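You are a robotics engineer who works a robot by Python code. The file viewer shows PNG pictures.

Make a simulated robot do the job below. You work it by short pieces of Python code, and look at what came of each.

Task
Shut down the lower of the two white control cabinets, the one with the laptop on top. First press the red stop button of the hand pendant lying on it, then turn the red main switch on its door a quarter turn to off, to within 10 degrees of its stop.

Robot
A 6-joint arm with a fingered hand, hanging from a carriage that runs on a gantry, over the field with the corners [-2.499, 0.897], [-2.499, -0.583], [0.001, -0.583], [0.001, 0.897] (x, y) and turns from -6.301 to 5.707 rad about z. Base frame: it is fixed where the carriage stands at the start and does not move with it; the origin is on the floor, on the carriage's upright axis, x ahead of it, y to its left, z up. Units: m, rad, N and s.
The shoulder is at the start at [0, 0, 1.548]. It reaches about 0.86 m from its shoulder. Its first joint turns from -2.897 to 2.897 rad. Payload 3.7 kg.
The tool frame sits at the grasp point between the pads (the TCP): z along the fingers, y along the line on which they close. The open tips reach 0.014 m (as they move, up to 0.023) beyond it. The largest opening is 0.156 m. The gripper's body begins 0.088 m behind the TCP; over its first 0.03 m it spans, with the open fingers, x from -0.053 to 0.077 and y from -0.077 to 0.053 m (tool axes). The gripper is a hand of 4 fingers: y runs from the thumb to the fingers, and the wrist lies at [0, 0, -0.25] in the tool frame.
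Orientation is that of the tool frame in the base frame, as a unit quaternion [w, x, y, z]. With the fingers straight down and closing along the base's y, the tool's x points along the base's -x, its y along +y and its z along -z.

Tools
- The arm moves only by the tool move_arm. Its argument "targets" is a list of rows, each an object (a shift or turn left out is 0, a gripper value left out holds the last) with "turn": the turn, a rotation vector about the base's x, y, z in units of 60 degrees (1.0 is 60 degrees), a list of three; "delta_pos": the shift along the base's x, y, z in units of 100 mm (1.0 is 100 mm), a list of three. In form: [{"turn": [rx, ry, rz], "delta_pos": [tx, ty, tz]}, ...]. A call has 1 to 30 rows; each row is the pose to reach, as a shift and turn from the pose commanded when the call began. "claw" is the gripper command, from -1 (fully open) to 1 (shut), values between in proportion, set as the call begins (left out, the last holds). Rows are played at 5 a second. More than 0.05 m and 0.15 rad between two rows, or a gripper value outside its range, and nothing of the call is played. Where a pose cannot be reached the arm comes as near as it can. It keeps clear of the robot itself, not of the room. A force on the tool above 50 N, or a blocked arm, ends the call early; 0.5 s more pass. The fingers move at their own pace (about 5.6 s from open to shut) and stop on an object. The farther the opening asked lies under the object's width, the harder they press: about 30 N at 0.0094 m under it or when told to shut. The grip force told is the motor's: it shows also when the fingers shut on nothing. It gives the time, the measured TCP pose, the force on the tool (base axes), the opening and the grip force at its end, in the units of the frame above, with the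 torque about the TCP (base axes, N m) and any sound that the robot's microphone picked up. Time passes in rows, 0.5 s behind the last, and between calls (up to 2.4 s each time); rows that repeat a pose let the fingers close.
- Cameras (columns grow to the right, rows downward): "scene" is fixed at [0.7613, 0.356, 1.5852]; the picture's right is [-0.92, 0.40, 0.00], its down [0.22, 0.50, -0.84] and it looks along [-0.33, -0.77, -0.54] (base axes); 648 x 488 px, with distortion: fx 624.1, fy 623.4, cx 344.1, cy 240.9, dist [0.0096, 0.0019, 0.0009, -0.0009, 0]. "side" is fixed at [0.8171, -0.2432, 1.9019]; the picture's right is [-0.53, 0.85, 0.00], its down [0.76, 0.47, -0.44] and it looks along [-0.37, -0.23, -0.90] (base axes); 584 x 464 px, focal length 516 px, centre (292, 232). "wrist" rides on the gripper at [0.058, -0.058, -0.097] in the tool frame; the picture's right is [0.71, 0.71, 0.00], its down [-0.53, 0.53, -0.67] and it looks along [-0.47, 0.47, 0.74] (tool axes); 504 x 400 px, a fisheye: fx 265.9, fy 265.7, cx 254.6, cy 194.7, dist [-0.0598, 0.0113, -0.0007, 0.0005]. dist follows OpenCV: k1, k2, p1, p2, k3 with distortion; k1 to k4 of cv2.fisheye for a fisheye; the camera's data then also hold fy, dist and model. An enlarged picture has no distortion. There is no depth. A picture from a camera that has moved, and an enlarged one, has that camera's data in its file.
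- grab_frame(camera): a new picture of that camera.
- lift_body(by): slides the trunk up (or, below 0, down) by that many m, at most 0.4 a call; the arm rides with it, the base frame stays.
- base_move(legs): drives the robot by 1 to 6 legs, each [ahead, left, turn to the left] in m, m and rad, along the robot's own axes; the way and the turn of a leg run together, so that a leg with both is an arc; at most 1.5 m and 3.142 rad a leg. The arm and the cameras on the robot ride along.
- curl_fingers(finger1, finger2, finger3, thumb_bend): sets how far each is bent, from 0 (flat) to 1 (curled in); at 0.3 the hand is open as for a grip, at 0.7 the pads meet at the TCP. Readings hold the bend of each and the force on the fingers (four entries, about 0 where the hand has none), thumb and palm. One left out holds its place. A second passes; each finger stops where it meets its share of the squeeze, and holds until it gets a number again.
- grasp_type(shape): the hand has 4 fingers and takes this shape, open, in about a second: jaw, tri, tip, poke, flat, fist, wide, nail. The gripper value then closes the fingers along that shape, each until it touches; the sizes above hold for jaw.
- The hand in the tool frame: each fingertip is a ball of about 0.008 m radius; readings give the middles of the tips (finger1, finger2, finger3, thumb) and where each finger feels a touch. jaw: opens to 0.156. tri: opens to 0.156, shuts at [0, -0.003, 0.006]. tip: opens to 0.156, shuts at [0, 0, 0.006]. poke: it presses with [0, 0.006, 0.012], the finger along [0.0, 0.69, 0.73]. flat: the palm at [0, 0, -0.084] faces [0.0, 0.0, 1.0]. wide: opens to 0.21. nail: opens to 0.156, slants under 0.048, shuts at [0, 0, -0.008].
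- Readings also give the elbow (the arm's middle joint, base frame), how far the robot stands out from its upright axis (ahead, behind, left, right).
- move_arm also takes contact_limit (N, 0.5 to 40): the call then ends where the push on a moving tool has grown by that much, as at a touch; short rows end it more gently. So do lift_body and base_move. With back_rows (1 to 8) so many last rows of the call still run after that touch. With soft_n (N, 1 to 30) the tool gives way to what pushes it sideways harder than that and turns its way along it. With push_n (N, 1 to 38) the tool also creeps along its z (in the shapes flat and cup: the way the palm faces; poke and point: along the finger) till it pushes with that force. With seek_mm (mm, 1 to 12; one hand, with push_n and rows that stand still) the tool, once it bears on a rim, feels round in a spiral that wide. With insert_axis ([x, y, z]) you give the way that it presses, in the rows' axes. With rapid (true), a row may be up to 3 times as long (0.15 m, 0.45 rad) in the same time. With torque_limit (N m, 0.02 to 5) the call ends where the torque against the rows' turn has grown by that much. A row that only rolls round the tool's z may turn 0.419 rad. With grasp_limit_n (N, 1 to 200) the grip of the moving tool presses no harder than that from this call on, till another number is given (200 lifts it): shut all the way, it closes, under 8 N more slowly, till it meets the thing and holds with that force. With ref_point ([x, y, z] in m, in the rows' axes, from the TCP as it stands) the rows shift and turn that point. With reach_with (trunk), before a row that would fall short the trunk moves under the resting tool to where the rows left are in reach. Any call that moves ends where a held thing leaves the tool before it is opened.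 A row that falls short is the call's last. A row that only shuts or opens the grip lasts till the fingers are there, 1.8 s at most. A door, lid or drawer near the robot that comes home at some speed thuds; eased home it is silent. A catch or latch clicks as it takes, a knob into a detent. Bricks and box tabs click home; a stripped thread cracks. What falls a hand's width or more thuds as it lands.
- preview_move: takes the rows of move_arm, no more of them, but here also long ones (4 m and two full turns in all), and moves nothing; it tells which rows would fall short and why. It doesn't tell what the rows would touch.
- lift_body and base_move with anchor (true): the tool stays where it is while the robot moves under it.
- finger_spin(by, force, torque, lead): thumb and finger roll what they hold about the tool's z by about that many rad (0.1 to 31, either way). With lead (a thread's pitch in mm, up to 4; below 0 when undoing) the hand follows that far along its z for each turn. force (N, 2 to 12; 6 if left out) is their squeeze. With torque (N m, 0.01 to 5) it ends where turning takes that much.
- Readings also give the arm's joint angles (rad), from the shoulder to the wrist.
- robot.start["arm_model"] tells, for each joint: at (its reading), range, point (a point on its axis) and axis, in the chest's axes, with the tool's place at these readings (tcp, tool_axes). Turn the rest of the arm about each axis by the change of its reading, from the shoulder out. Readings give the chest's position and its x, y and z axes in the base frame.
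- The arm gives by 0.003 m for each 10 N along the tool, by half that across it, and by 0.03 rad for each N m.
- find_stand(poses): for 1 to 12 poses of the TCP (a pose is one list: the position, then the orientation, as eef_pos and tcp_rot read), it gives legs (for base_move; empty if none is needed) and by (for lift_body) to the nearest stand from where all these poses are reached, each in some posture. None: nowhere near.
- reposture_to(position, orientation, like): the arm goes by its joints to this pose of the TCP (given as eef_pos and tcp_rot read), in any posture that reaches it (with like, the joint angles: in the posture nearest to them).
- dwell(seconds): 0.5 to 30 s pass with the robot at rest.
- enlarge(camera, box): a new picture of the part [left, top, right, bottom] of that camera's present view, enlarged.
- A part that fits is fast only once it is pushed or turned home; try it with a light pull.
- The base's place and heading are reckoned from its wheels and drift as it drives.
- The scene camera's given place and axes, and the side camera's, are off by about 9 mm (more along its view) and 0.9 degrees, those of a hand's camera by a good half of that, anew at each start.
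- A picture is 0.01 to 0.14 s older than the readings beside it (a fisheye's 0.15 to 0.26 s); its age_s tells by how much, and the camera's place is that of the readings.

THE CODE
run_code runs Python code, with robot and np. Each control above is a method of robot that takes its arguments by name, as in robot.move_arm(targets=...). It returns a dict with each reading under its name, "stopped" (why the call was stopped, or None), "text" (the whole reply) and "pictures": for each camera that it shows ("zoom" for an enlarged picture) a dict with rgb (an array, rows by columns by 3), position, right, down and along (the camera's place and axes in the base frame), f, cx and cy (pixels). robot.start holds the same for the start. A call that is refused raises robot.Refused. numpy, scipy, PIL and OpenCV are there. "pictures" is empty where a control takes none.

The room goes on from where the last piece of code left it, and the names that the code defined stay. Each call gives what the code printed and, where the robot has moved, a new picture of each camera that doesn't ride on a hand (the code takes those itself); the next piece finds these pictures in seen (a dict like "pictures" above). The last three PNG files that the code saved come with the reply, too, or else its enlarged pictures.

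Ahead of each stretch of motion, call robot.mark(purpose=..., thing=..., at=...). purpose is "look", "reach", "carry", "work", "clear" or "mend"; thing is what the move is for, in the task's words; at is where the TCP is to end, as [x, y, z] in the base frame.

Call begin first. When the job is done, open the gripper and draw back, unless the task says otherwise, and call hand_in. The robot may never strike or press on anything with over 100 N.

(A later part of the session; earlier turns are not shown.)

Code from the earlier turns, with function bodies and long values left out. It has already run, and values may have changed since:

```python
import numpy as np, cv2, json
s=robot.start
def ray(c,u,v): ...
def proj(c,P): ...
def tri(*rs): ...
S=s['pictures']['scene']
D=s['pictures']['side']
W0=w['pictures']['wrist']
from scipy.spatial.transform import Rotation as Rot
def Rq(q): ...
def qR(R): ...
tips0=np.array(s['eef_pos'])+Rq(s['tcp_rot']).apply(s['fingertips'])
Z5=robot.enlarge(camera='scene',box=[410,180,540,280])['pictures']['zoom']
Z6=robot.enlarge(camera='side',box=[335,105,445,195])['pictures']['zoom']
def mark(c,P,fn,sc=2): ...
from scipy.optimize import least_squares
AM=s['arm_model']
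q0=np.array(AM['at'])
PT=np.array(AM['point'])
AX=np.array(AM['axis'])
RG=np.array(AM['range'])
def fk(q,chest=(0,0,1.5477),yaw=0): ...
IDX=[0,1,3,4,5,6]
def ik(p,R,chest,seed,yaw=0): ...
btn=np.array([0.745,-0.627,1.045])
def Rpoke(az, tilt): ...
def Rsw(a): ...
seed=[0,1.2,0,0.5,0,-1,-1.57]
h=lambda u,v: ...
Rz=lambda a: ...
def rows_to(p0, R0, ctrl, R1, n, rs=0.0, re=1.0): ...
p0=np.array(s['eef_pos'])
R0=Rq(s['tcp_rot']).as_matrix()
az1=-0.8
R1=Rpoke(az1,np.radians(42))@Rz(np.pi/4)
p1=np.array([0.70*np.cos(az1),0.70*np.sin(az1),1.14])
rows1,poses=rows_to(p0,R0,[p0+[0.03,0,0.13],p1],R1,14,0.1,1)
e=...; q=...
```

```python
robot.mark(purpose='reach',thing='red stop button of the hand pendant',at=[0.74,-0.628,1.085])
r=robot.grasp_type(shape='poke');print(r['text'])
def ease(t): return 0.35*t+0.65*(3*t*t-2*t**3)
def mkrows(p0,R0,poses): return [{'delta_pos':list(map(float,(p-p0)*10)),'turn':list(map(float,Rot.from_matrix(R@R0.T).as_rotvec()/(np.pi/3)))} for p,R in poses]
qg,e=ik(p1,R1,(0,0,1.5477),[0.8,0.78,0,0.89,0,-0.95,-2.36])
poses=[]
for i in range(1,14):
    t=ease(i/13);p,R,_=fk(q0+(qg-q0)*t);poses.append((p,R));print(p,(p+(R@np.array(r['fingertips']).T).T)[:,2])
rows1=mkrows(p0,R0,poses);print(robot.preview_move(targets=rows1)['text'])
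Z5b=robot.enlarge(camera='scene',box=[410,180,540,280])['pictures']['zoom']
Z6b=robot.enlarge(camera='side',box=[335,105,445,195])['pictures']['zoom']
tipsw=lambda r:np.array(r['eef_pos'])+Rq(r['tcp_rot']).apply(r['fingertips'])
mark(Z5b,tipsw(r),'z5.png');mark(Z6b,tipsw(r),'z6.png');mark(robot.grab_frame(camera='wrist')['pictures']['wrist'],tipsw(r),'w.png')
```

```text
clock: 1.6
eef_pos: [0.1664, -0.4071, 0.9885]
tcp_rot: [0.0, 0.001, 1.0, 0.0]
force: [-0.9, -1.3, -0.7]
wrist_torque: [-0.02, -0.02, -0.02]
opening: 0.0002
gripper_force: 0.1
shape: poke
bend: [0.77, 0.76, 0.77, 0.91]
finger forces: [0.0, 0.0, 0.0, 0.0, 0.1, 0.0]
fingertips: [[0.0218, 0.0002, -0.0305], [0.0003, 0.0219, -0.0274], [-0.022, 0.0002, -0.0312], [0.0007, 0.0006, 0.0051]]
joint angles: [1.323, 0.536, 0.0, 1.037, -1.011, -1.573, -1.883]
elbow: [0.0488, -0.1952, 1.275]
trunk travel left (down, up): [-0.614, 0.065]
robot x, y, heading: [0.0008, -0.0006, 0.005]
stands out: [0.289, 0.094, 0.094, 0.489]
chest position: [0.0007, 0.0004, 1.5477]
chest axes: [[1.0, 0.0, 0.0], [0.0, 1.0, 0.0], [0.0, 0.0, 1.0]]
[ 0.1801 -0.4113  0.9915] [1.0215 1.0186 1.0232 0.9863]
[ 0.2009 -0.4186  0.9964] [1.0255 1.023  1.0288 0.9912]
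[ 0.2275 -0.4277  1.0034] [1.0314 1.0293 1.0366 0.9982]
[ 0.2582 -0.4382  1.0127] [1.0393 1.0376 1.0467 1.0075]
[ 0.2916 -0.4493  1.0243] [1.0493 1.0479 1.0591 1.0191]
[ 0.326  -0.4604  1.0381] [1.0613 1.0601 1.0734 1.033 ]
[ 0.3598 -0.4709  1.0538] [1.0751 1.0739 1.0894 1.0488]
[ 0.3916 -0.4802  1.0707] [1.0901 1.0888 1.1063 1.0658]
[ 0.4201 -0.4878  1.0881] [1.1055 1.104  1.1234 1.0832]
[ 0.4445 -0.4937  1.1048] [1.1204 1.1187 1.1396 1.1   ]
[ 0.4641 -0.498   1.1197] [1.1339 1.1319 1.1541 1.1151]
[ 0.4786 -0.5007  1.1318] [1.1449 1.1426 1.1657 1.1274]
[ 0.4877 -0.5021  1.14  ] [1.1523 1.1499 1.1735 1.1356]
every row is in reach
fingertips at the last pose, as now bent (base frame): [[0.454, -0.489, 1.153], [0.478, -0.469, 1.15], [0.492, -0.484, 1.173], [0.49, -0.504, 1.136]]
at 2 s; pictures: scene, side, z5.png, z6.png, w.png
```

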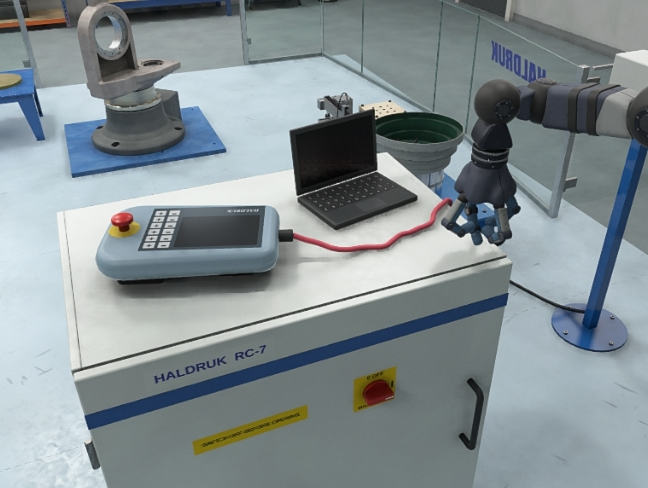

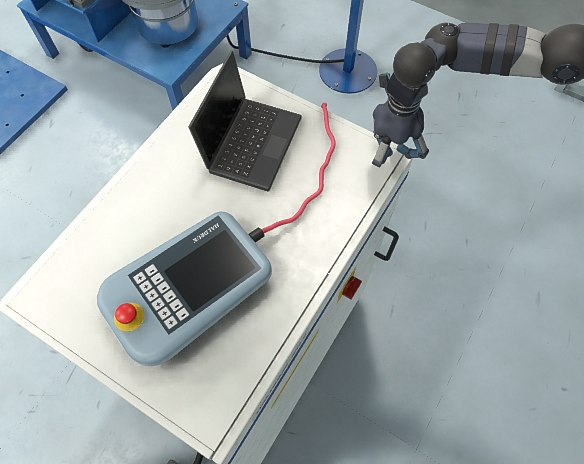

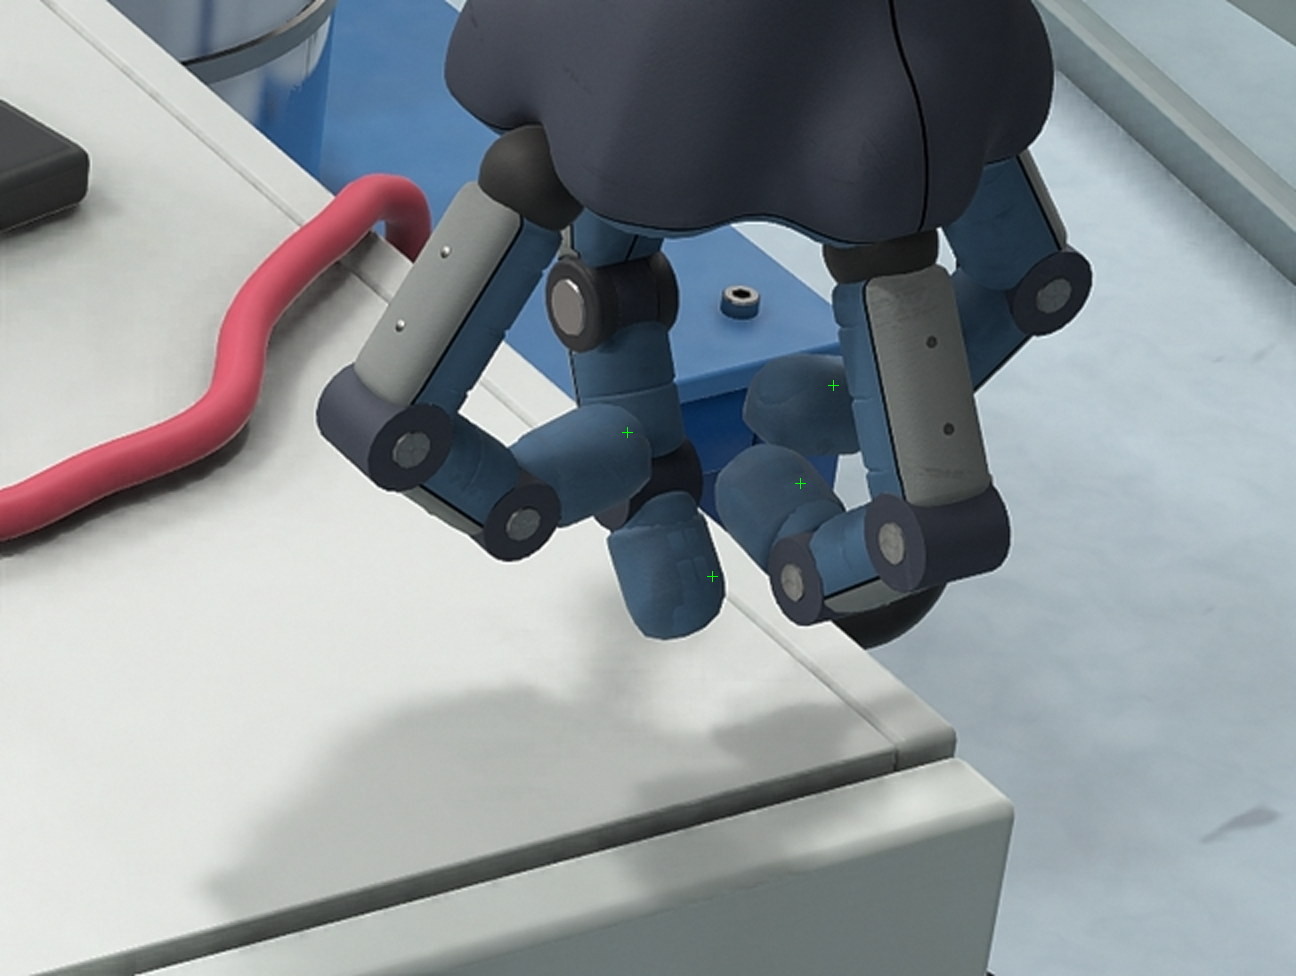

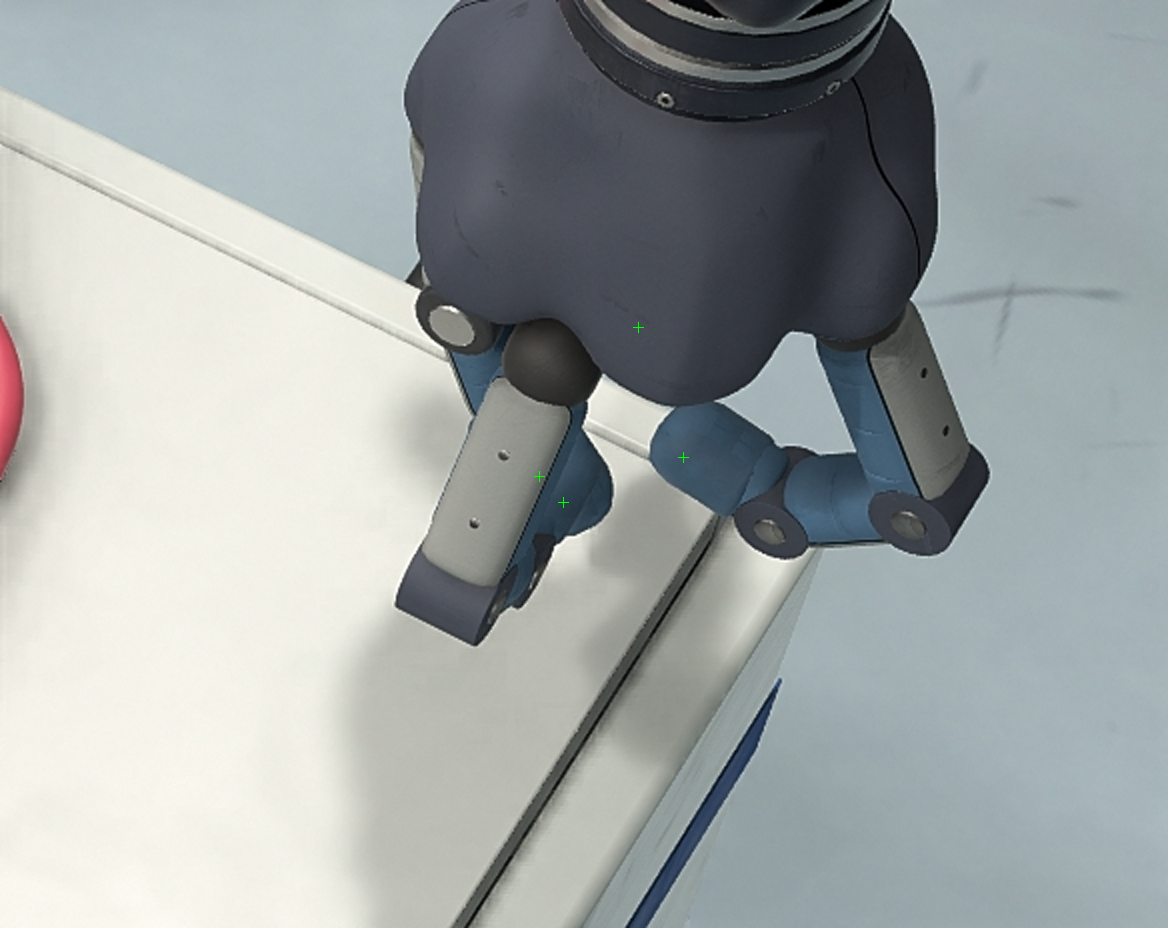

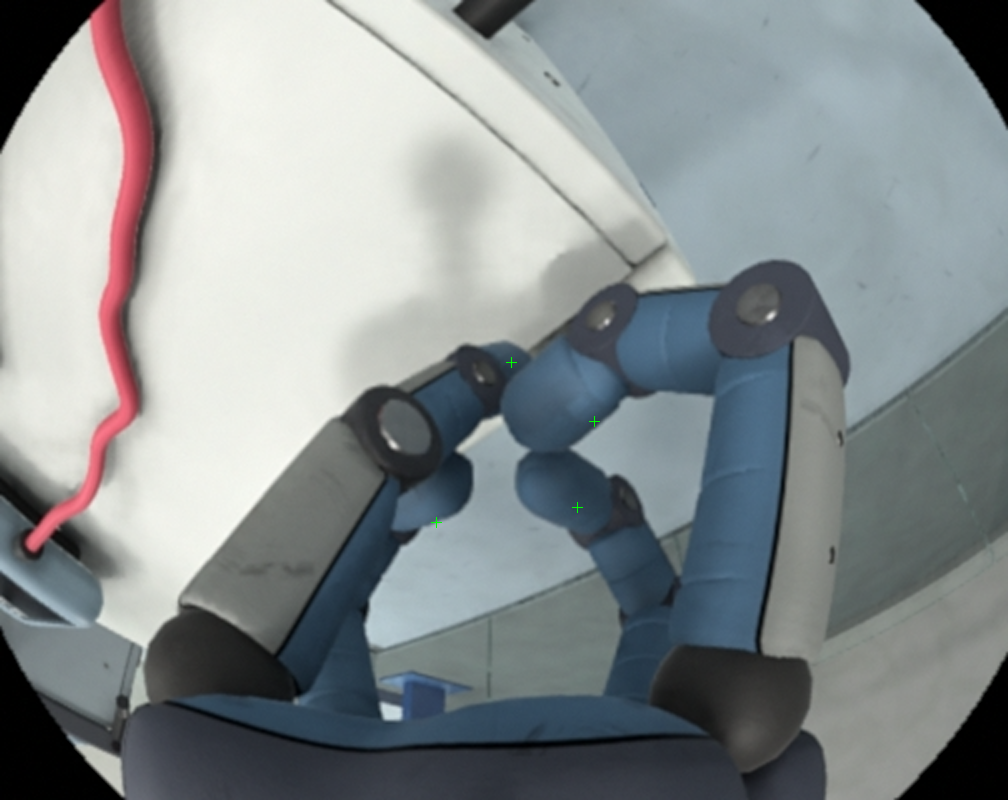

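```python
bias=np.array([0.004,0.002,0.0036]);Rt=Rq(r['tcp_rot']).as_matrix();pt=np.array(r['eef_pos'])
for n,a,b in [('f2 PIP',(890,541),(908,522)),('f2 DIP',(792,581),(768,532)),('th PIP',(568,306),(451,325)),('f2 tip',(765,492),(700,452))]:
    print(n,Rt.T@(tri(ray(Z5b,*h(*a)),ray(Z6b,*h(*b)))[0]-bias-pt))
for n,a,b in [('open f2 PIP',(902,542),(920,525)),('open f2 DIP',(919,732),(936,640))]:
    print(n,Rt.T@(tri(ray(Z5,*h(*a)),ray(Z6,*h(*b)))[0]-bias-pt))
Z7=robot.enlarge(camera='scene',box=[85,170,300,310])['pictures']['zoom'];mark(Z7,None,'z7.png')
Z8=robot.enlarge(camera='side',box=[85,205,285,375])['pictures']['zoom'];mark(Z8,None,'z8.png')
```

```text
f2 PIP [-0.0079  0.0668 -0.0451]
f2 DIP [-0.0071  0.0416 -0.0218]
th PIP [-0.0076 -0.0323 -0.0378]
f2 tip [-0.0007  0.0222 -0.0272]
open f2 PIP [-0.0076  0.0692 -0.0461]
open f2 DIP [-0.007   0.0805 -0.0141]
at 2 s; pictures: z7.png, z8.png
```

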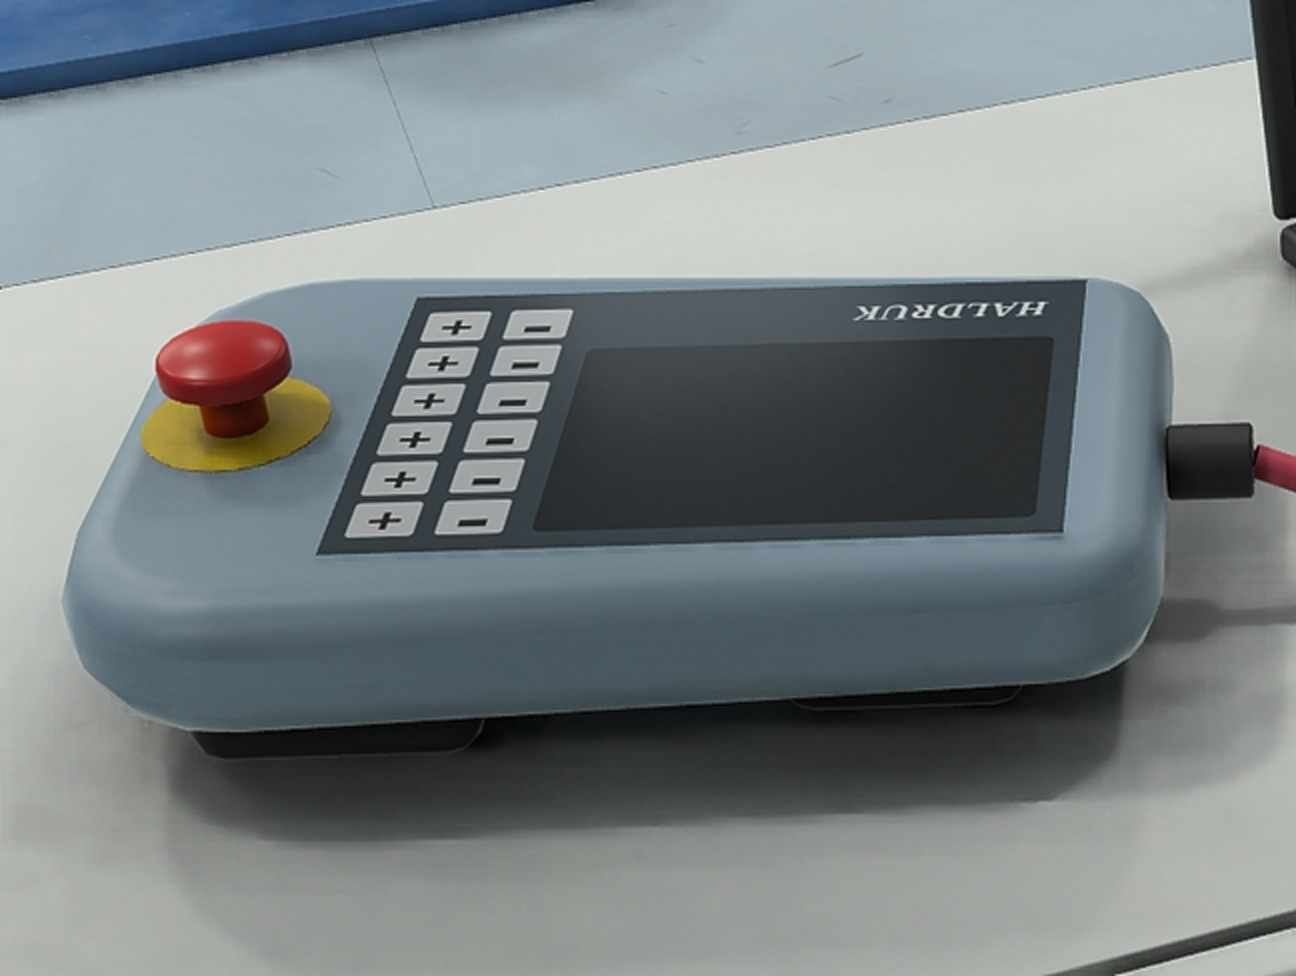

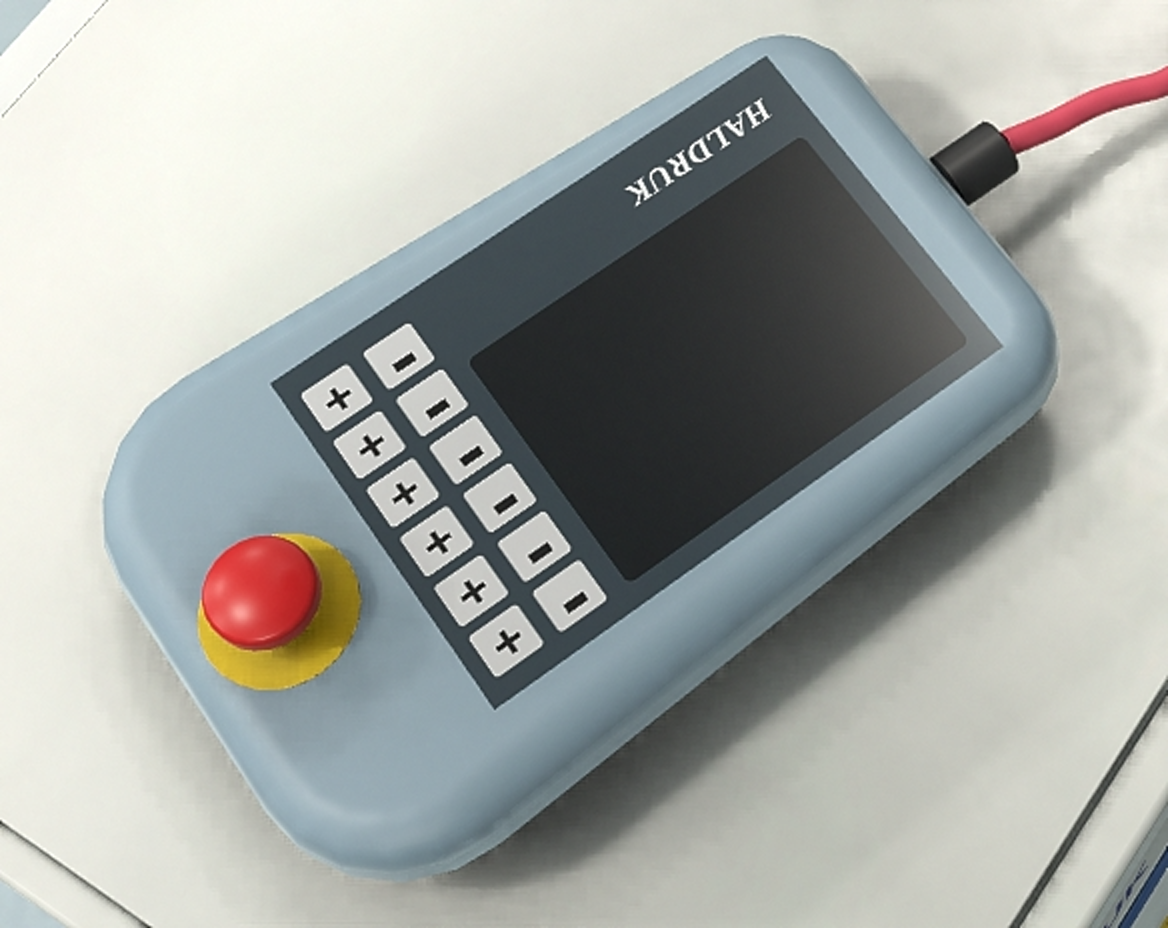

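```python
PC=[((417,298),(270,383)),((1087,280),(767,56)),((1063,532),(1003,347)),((316,555),(495,710))]
for a,b in PC: print(tri(ray(Z7,*h(*a)),ray(Z8,*h(*b))))
TILT=np.radians(39)
R1=Rpoke(az1,TILT)@Rz(np.pi/4);p1=np.array([0.70*np.cos(az1),0.70*np.sin(az1),1.13])
qg,e=ik(p1,R1,(0,0,1.5477),qg);print(qg,e)
poses=[]
for i in range(1,14):
    t=ease(i/13);q=q0+(qg-q0)*t;q[1]+=0.05*np.sin(np.pi*t);p,R,_=fk(q);poses.append((p,R))
poses[-1]=(p1,R1)
rows1=mkrows(p0,R0,poses);pv=robot.preview_move(targets=rows1)['text'];print(pv)
assert pv.startswith('every row')
robot.mark(purpose='reach',thing='red stop button of the hand pendant',at=list(map(float,p1)))
r=robot.move_arm(targets=rows1);print(r['text'])
if not r['stopped']:
    r=robot.lift_body(by=-0.26,anchor=True);print(r['text'])
```

```text
(array([ 0.6853, -0.6814,  1.0203]), [np.float64(0.002927577806036745), np.float64(0.0029275778060367645)])
(array([ 0.4972, -0.6121,  1.021 ]), [np.float64(0.0035787122138472463), np.float64(0.003578712213847107)])
(array([ 0.5455, -0.4797,  1.0224]), [np.float64(0.0030008203763895324), np.float64(0.0030008203763896503)])
(array([ 0.7333, -0.5482,  1.022 ]), [np.float64(0.002370276269140229), np.float64(0.0023702762691405078)])
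[ 0.8     0.8363  0.      0.7848 -0.0001 -0.9403 -2.3561] 9.95925498196173e-10
every row is in reach
fingertips at the last pose, as now bent (base frame): [[0.454, -0.49, 1.144], [0.478, -0.469, 1.142], [0.494, -0.485, 1.164], [0.49, -0.504, 1.125]]
clock: 4.7
eef_pos: [0.4879, -0.5011, 1.1309]
tcp_rot: [0.234, 0.006, 0.943, -0.238]
force: [0.0, -0.2, -0.3]
wrist_torque: [-0.02, 0.03, 0.01]
opening: 0.0002
gripper_force: 0.0
shape: poke
bend: [0.77, 0.76, 0.77, 0.88]
finger forces: [0.1, 0.1, 0.0, 0.0, 0.0, 0.0]
fingertips: [[0.0241, -0.0002, -0.0315], [-0.0003, 0.0242, -0.0322], [-0.023, 0.0, -0.0322], [0.0007, 0.0006, 0.0051]]
joint angles: [0.798, 0.838, 0.0, 0.787, 0.003, -0.946, -2.358]
elbow: [0.1945, -0.1962, 1.3438]
joints allow a turn about the tool's z of: [5.236, -0.524]
trunk travel left (down, up): [-0.614, 0.065]
robot x, y, heading: [0.0008, -0.0006, 0.005]
stands out: [0.544, 0.094, 0.094, 0.528]
chest position: [0.0008, 0.0003, 1.5477]
chest axes: [[1.0, 0.0, 0.0001], [0.0, 1.0, -0.0001], [-0.0001, 0.0001, 1.0]]
clock: 7.7
eef_pos: [0.4876, -0.5007, 1.1308]
tcp_rot: [0.234, 0.006, 0.943, -0.238]
force: [0.3, 0.1, -0.6]
wrist_torque: [-0.03, -0.04, 0.01]
opening: 0.0002
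gripper_force: 0.1
shape: poke
bend: [0.77, 0.76, 0.77, 0.88]
finger forces: [0.0, 0.1, 0.0, 0.0, 0.2, 0.0]
fingertips: [[0.0241, -0.0002, -0.0315], [-0.0003, 0.0242, -0.0322], [-0.023, 0.0, -0.0322], [0.0007, 0.0006, 0.0051]]
joint angles: [0.791, 0.956, 0.0, 1.166, 0.052, -1.442, -2.402]
elbow: [0.2081, -0.2142, 1.2149]
out of reach, approached as far as the arm can: row 1
trunk travel left (down, up): [-0.45, 0.229]
robot x, y, heading: [0.0008, -0.0006, 0.005]
stands out: [0.544, 0.094, 0.094, 0.528]
chest position: [0.0002, -0.0003, 1.383]
chest axes: [[1.0, 0.0, 0.0], [0.0, 1.0, 0.0], [0.0, 0.0, 1.0]]
at 8 s; pictures: scene, side
```

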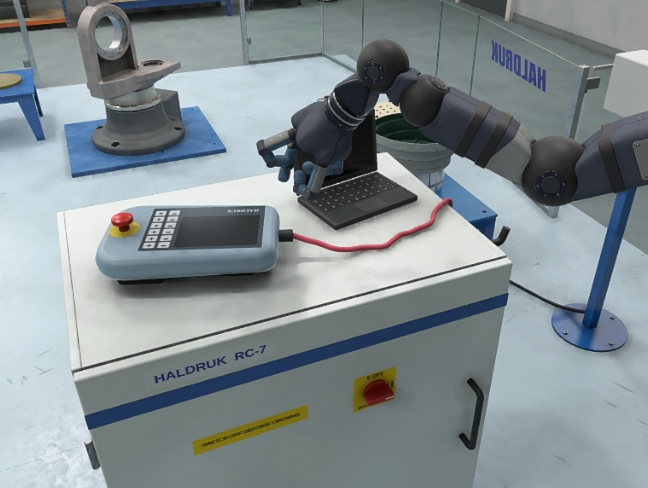

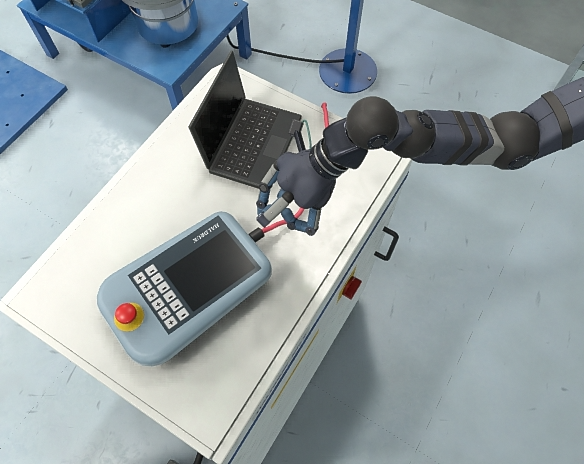

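```python
rA=r
ZA1=robot.enlarge(camera='scene',box=[240,105,370,205])['pictures']['zoom']
ZA2=robot.enlarge(camera='side',box=[240,155,350,245])['pictures']['zoom']
WA=robot.grab_frame(camera='wrist')['pictures']['wrist']
mark(ZA1,tipsw(r),'z5.png');mark(ZA2,tipsw(r),'z6.png');mark(WA,np.vstack([tipsw(r),btn]),'w.png')
b=btn-bias
for zc in (1.383,1.34,1.32):
  for tilt in (39,41):
    for dz in (0.04,-0.015):
        R=Rpoke(-0.07,np.radians(tilt))@Rz(np.pi/4);q,e=ik(b+[0,0,dz]-R@[0,0,0.005],R,(-0.003,-0.575,zc),r['joint angles'],0.73);print(zc,tilt,dz,q,round(e,4),fk(q,(-0.003,-0.575,zc),0.73)[2][3])
```

```text
1.383 39 0.04 [ 0.8038  1.0977  0.      0.6801 -0.0053 -1.097  -2.3544] 0.0 [ 0.3143 -0.5984  1.2596]
1.383 39 -0.015 [ 0.8036  1.1177  0.      0.4304 -0.0036 -0.8673 -2.3562] 0.0 [ 0.3167 -0.5986  1.266 ]
1.383 41 0.04 [ 0.8039  1.0517  0.      0.7591 -0.0056 -1.0951 -2.3541] 0.0 [ 0.3083 -0.598   1.2451]
1.383 41 -0.015 [ 0.8037  1.0487  0.      0.5599 -0.0039 -0.8929 -2.3559] 0.0 [ 0.3079 -0.5979  1.2442]
1.34 39 0.04 [ 0.8041  1.134   0.      0.7622 -0.0074 -1.2154 -2.3523] 0.0 [ 0.3185 -0.5988  1.2282]
1.34 39 -0.015 [ 0.8037  1.0929  0.      0.6457 -0.0049 -1.0578 -2.3548] 0.0 [ 0.3137 -0.5984  1.2151]
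1.34 41 0.04 [ 0.8042  1.0909  0.      0.8361 -0.0078 -1.2112 -2.3519] 0.0 [ 0.3134 -0.5985  1.2144]
1.34 41 -0.015 [ 0.8038  1.0452  0.      0.7282 -0.0052 -1.0577 -2.3545] 0.0 [ 0.3074 -0.5979  1.2001]
1.32 39 0.04 [ 0.8042  1.1586  0.      0.7836 -0.0089 -1.2614 -2.351 ] 0.0 [ 0.3212 -0.5991  1.2162]
1.32 39 -0.015 [ 0.8038  1.1024  0.      0.6998 -0.0056 -1.1214 -2.354 ] 0.0 [ 0.3149 -0.5985  1.1981]
1.32 41 0.04 [ 0.8044  1.1159  0.      0.8573 -0.0094 -1.2575 -2.3505] 0.0 [ 0.3165 -0.5988  1.2024]
1.32 41 -0.015 [ 0.8039  1.0572  0.      0.7771 -0.006  -1.1186 -2.3537] 0.0 [ 0.309  -0.5981  1.1838]
at 8 s; pictures: z5.png, z6.png, w.png
```

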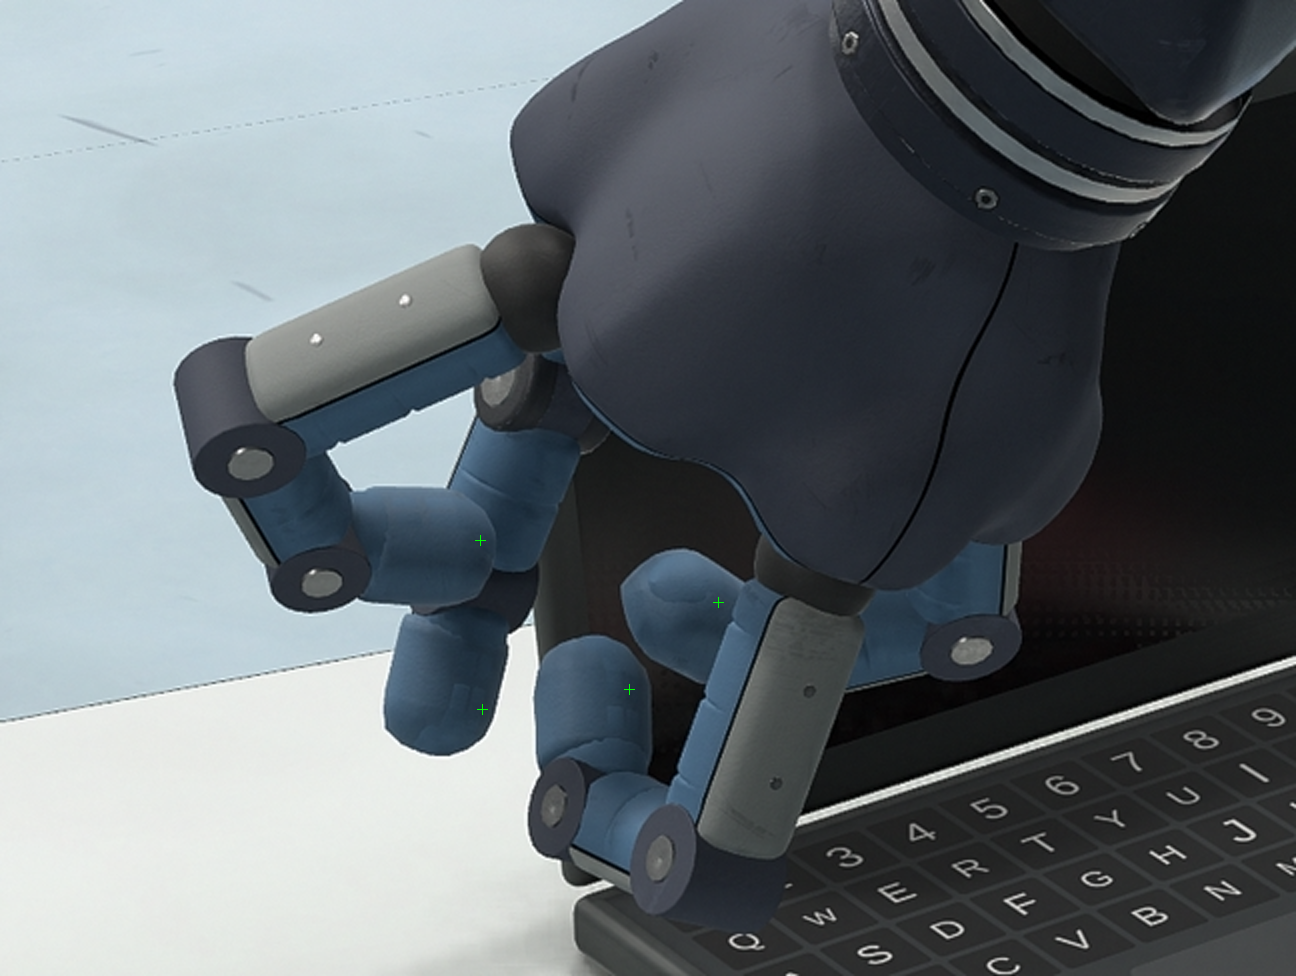

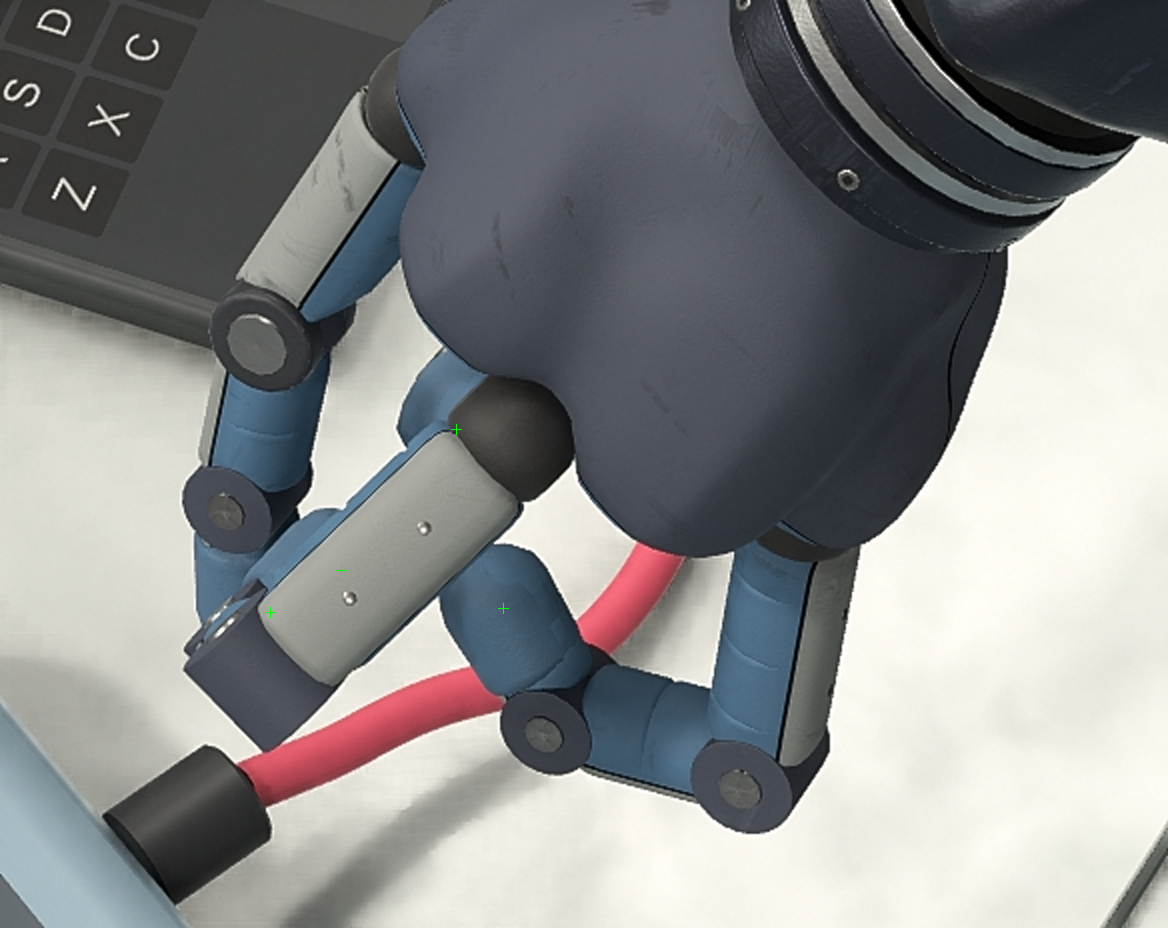

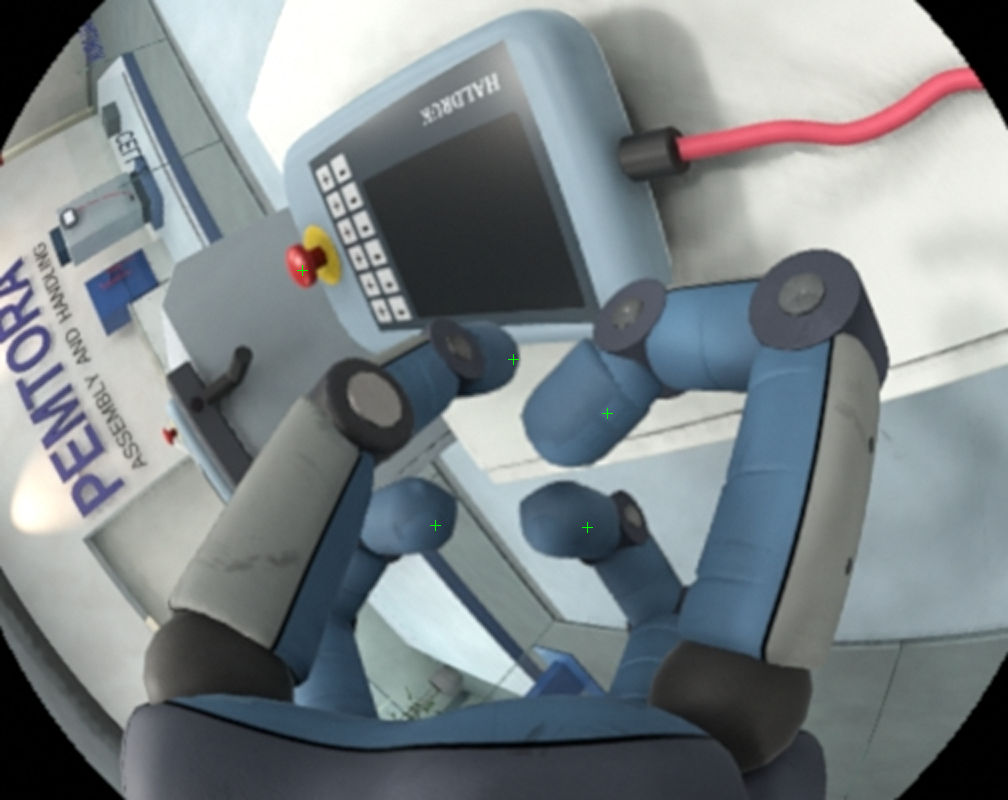

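```python
def leg(dx,dy,th,heading):
    v=Rz(-heading-th/2)[:2,:2]@np.array([dx,dy])/np.sinc(th/2/np.pi);return [float(v[0]),float(v[1]),float(th)]
L=leg(-0.003,-0.570,0.725,0.0);print(L)
robot.mark(purpose='reach',thing='red stop button of the hand pendant',at=[0.695,-0.622,1.13])
r=robot.base_move(legs=[L]);print(r['text']);rB=r
def zoomat(cam,P,hw):
    c=s['pictures'][cam];u,v=proj(c,P)[0];H,W=c['rgb'].shape[:2];hh=hw*H/W
    return robot.enlarge(camera=cam,box=[int(max(0,u-hw)),int(max(0,v-hh)),int(min(W,u+hw)),int(min(H,v+hh))])['pictures']['zoom']
mid=(np.array(r['eef_pos'])+btn)/2
ZB1=zoomat('scene',mid,85);ZB2=zoomat('side',mid,65);WB=robot.grab_frame(camera='wrist')['pictures']['wrist']
mark(ZB1,tipsw(r),'z5.png');mark(ZB2,tipsw(r),'z6.png');mark(WB,np.vstack([tipsw(r),btn]),'w.png')
```

```text
[-0.20949242797783696, -0.5437238157890276, 0.725]
clock: 10.9
eef_pos: [0.694, -0.6286, 1.1314]
tcp_rot: [0.302, -0.327, 0.885, -0.14]
force: [-0.1, -0.3, -0.1]
wrist_torque: [0.0, 0.02, 0.0]
opening: 0.0002
gripper_force: 0.1
shape: poke
bend: [0.77, 0.76, 0.77, 0.88]
finger forces: [0.1, 0.0, 0.0, 0.1, 0.0, 0.0]
fingertips: [[0.0241, -0.0002, -0.0315], [-0.0003, 0.0242, -0.0322], [-0.023, 0.0, -0.0322], [0.0007, 0.0006, 0.0051]]
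joint angles: [0.791, 0.956, 0.0, 1.164, 0.052, -1.442, -2.402]
elbow: [0.2927, -0.5938, 1.2172]
trunk travel left (down, up): [-0.45, 0.229]
robot x, y, heading: [-0.005, -0.5769, 0.725]
stands out: [0.544, 0.094, 0.094, 0.528]
chest position: [-0.0036, -0.5734, 1.383]
chest axes: [[0.7517, 0.6596, 0.0], [-0.6596, 0.7517, -0.0004], [-0.0003, 0.0003, 1.0]]
at 11 s; pictures: scene, side, z5.png, z6.png, w.png
```

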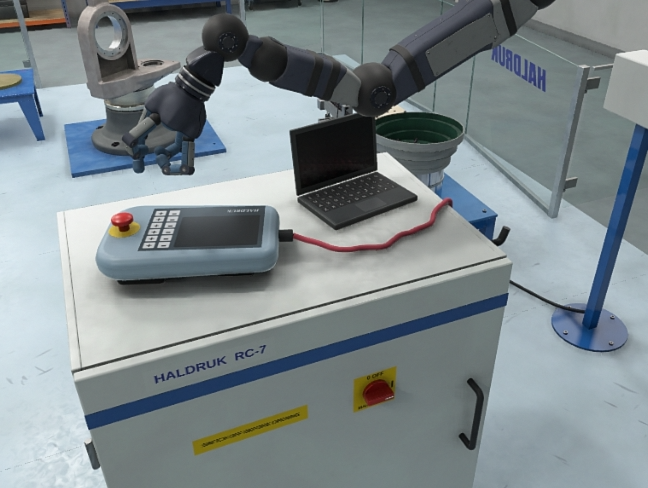

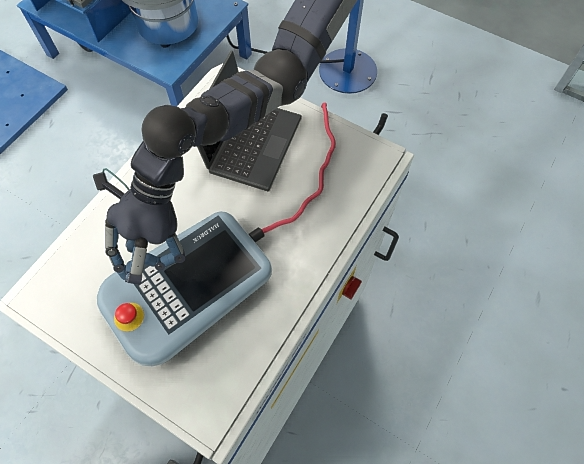

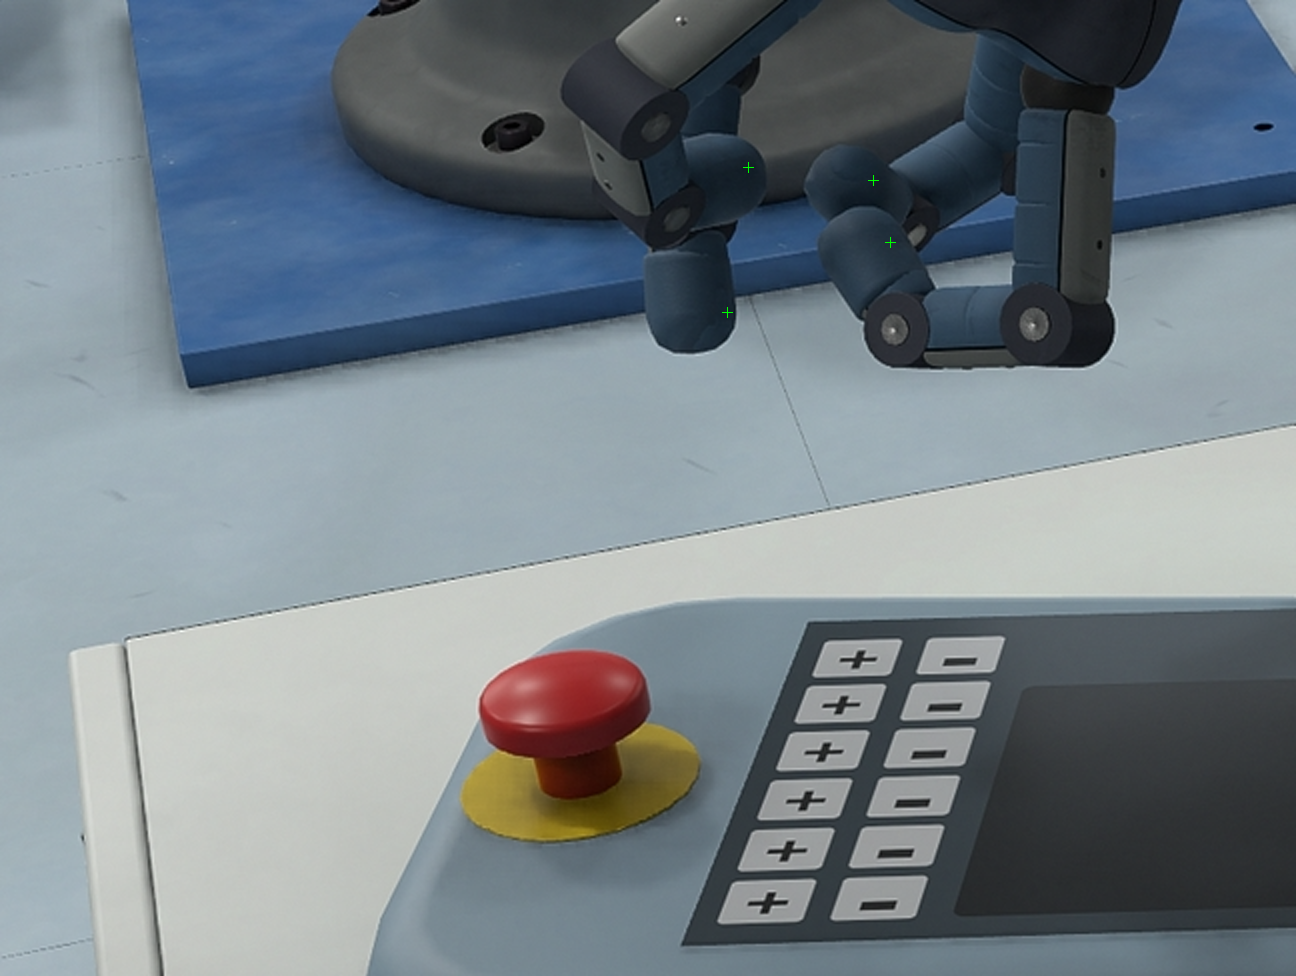

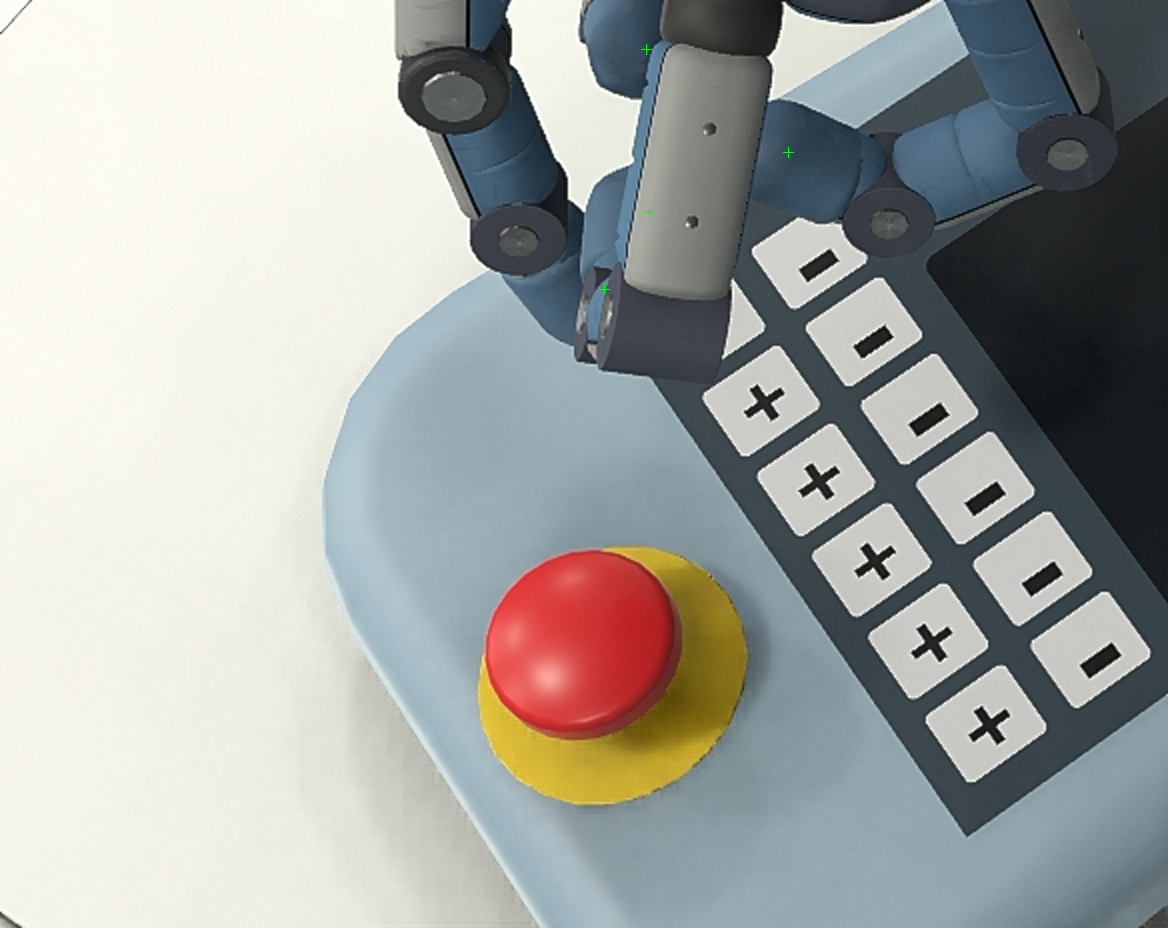

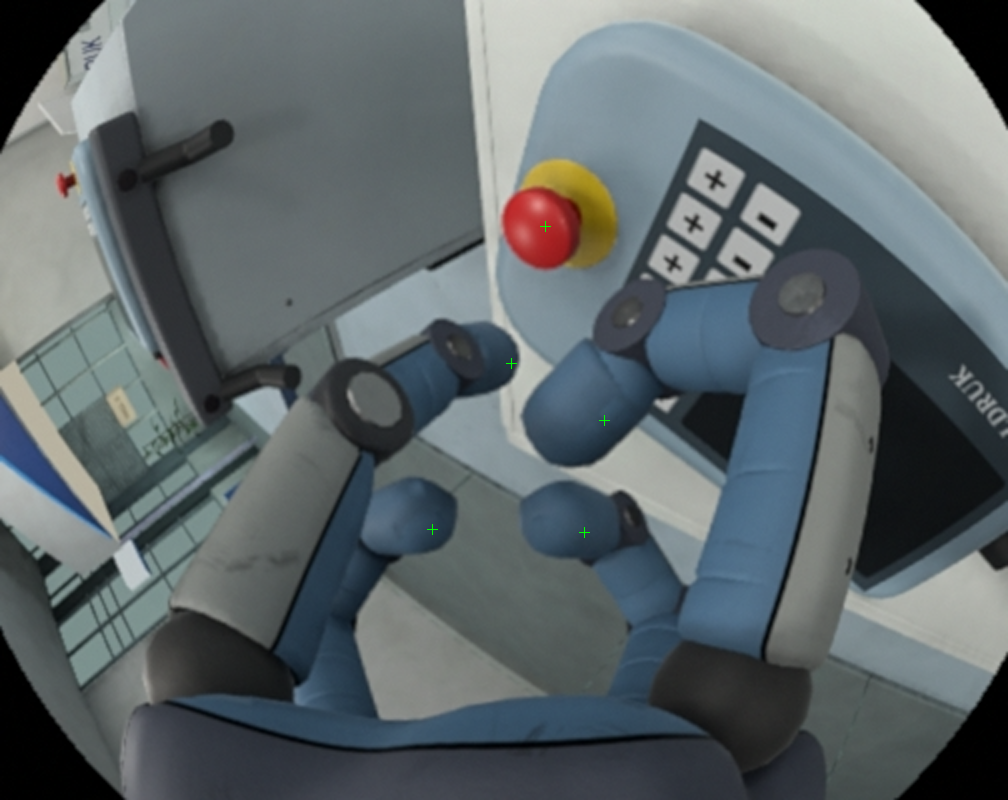

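```python
th,e1=tri(ray(ZB1,*h(691,308)),ray(ZB2,*h(584,294)));bt,e2=tri(ray(ZB1,*h(564,688)),ray(ZB2,*h(581,641)))
print(th,e1,tipsw(r)[3],bt,e2)
print('f2',tri(ray(ZB1,*h(862,248)),ray(ZB2,*h(790,150)))[0],tipsw(r)[1])
Rt=Rq(r['tcp_rot']).as_matrix();pt=np.array(r['eef_pos'])
for n,a,b_,m in [('f2 PIP',(1033,324),(1067,153),[-0.0079,0.069,-0.046]),('f2 DIP',(894,329),(888,224),[-0.007,0.043,-0.024])]:
    print(n,tri(ray(ZB1,*h(*a)),ray(ZB2,*h(*b_)))[0],pt+Rt@m)
d=bt-th;print('offset',d)
Rp=Rpoke(-0.075,np.radians(41))@Rz(np.pi/4)
tipc=tipsw(r)[3]+d+[0,0,0.009]   # thumb centre at first touch
pc=tipc-Rp@np.array(r['fingertips'][3]);print(pc)
rows,poses=rows_to(pt,Rt,[pc+[0,0,0.07],pc+[0,0,-0.025]],Rp,10,0,0.6)
print(robot.preview_move(targets=rows)['text'])
for zc in (1.383,1.345):
  for dz in (0,-0.015,-0.025): print(zc,dz,ik(pc+[0,0,dz],Rp,(-0.0036,-0.5734,zc),r['joint angles'],0.72))
```

```text
[ 0.7016 -0.63    1.1291] [np.float64(0.0020333737752800153), np.float64(0.002033373775280284)] [ 0.6965 -0.6289  1.1269] [ 0.7441 -0.6262  1.0456] [np.float64(0.001989147959564478), np.float64(0.0019891479595642698)]
f2 [ 0.665  -0.6079  1.1466] [ 0.6621 -0.6087  1.1458]
f2 PIP [ 0.6378 -0.5683  1.1412] [ 0.6359 -0.5695  1.14  ]
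f2 DIP [ 0.664  -0.5895  1.1353] [ 0.662  -0.5906  1.1341]
offset [ 0.0425  0.0038 -0.0835]
[ 0.7363 -0.6248  1.0568]
every row is in reach
fingertips at the last pose, as now bent (base frame): [[0.701, -0.638, 1.044], [0.704, -0.605, 1.044], [0.728, -0.608, 1.066], [0.74, -0.625, 1.026]]
1.383 0 (array([ 0.7864,  1.0341,  0.    ,  0.6909,  0.0105, -1.0093, -2.3585]), np.float64(1.2680723968067052e-08))
1.383 -0.015 (array([ 0.7866,  1.0347,  0.    ,  0.6337,  0.0095, -0.9527, -2.3575]), np.float64(2.8249991710358788e-12))
1.383 -0.025 (array([ 0.7866,  1.039 ,  0.    ,  0.5869,  0.0089, -0.9102, -2.3568]), np.float64(1.6219764024372295e-10))
1.345 0 (array([ 0.786 ,  1.0532,  0.    ,  0.7921,  0.0137, -1.1296, -2.3618]), np.float64(3.4690669188854148e-12))
1.345 -0.015 (array([ 0.7862,  1.0428,  0.    ,  0.7581,  0.0123, -1.0852, -2.3604]), np.float64(1.371541933230179e-10))
1.345 -0.025 (array([ 0.7863,  1.0379,  0.    ,  0.7314,  0.0114, -1.0536, -2.3595]), np.float64(1.150463945135871e-09))
at 11 s; pictures: scene, side
```

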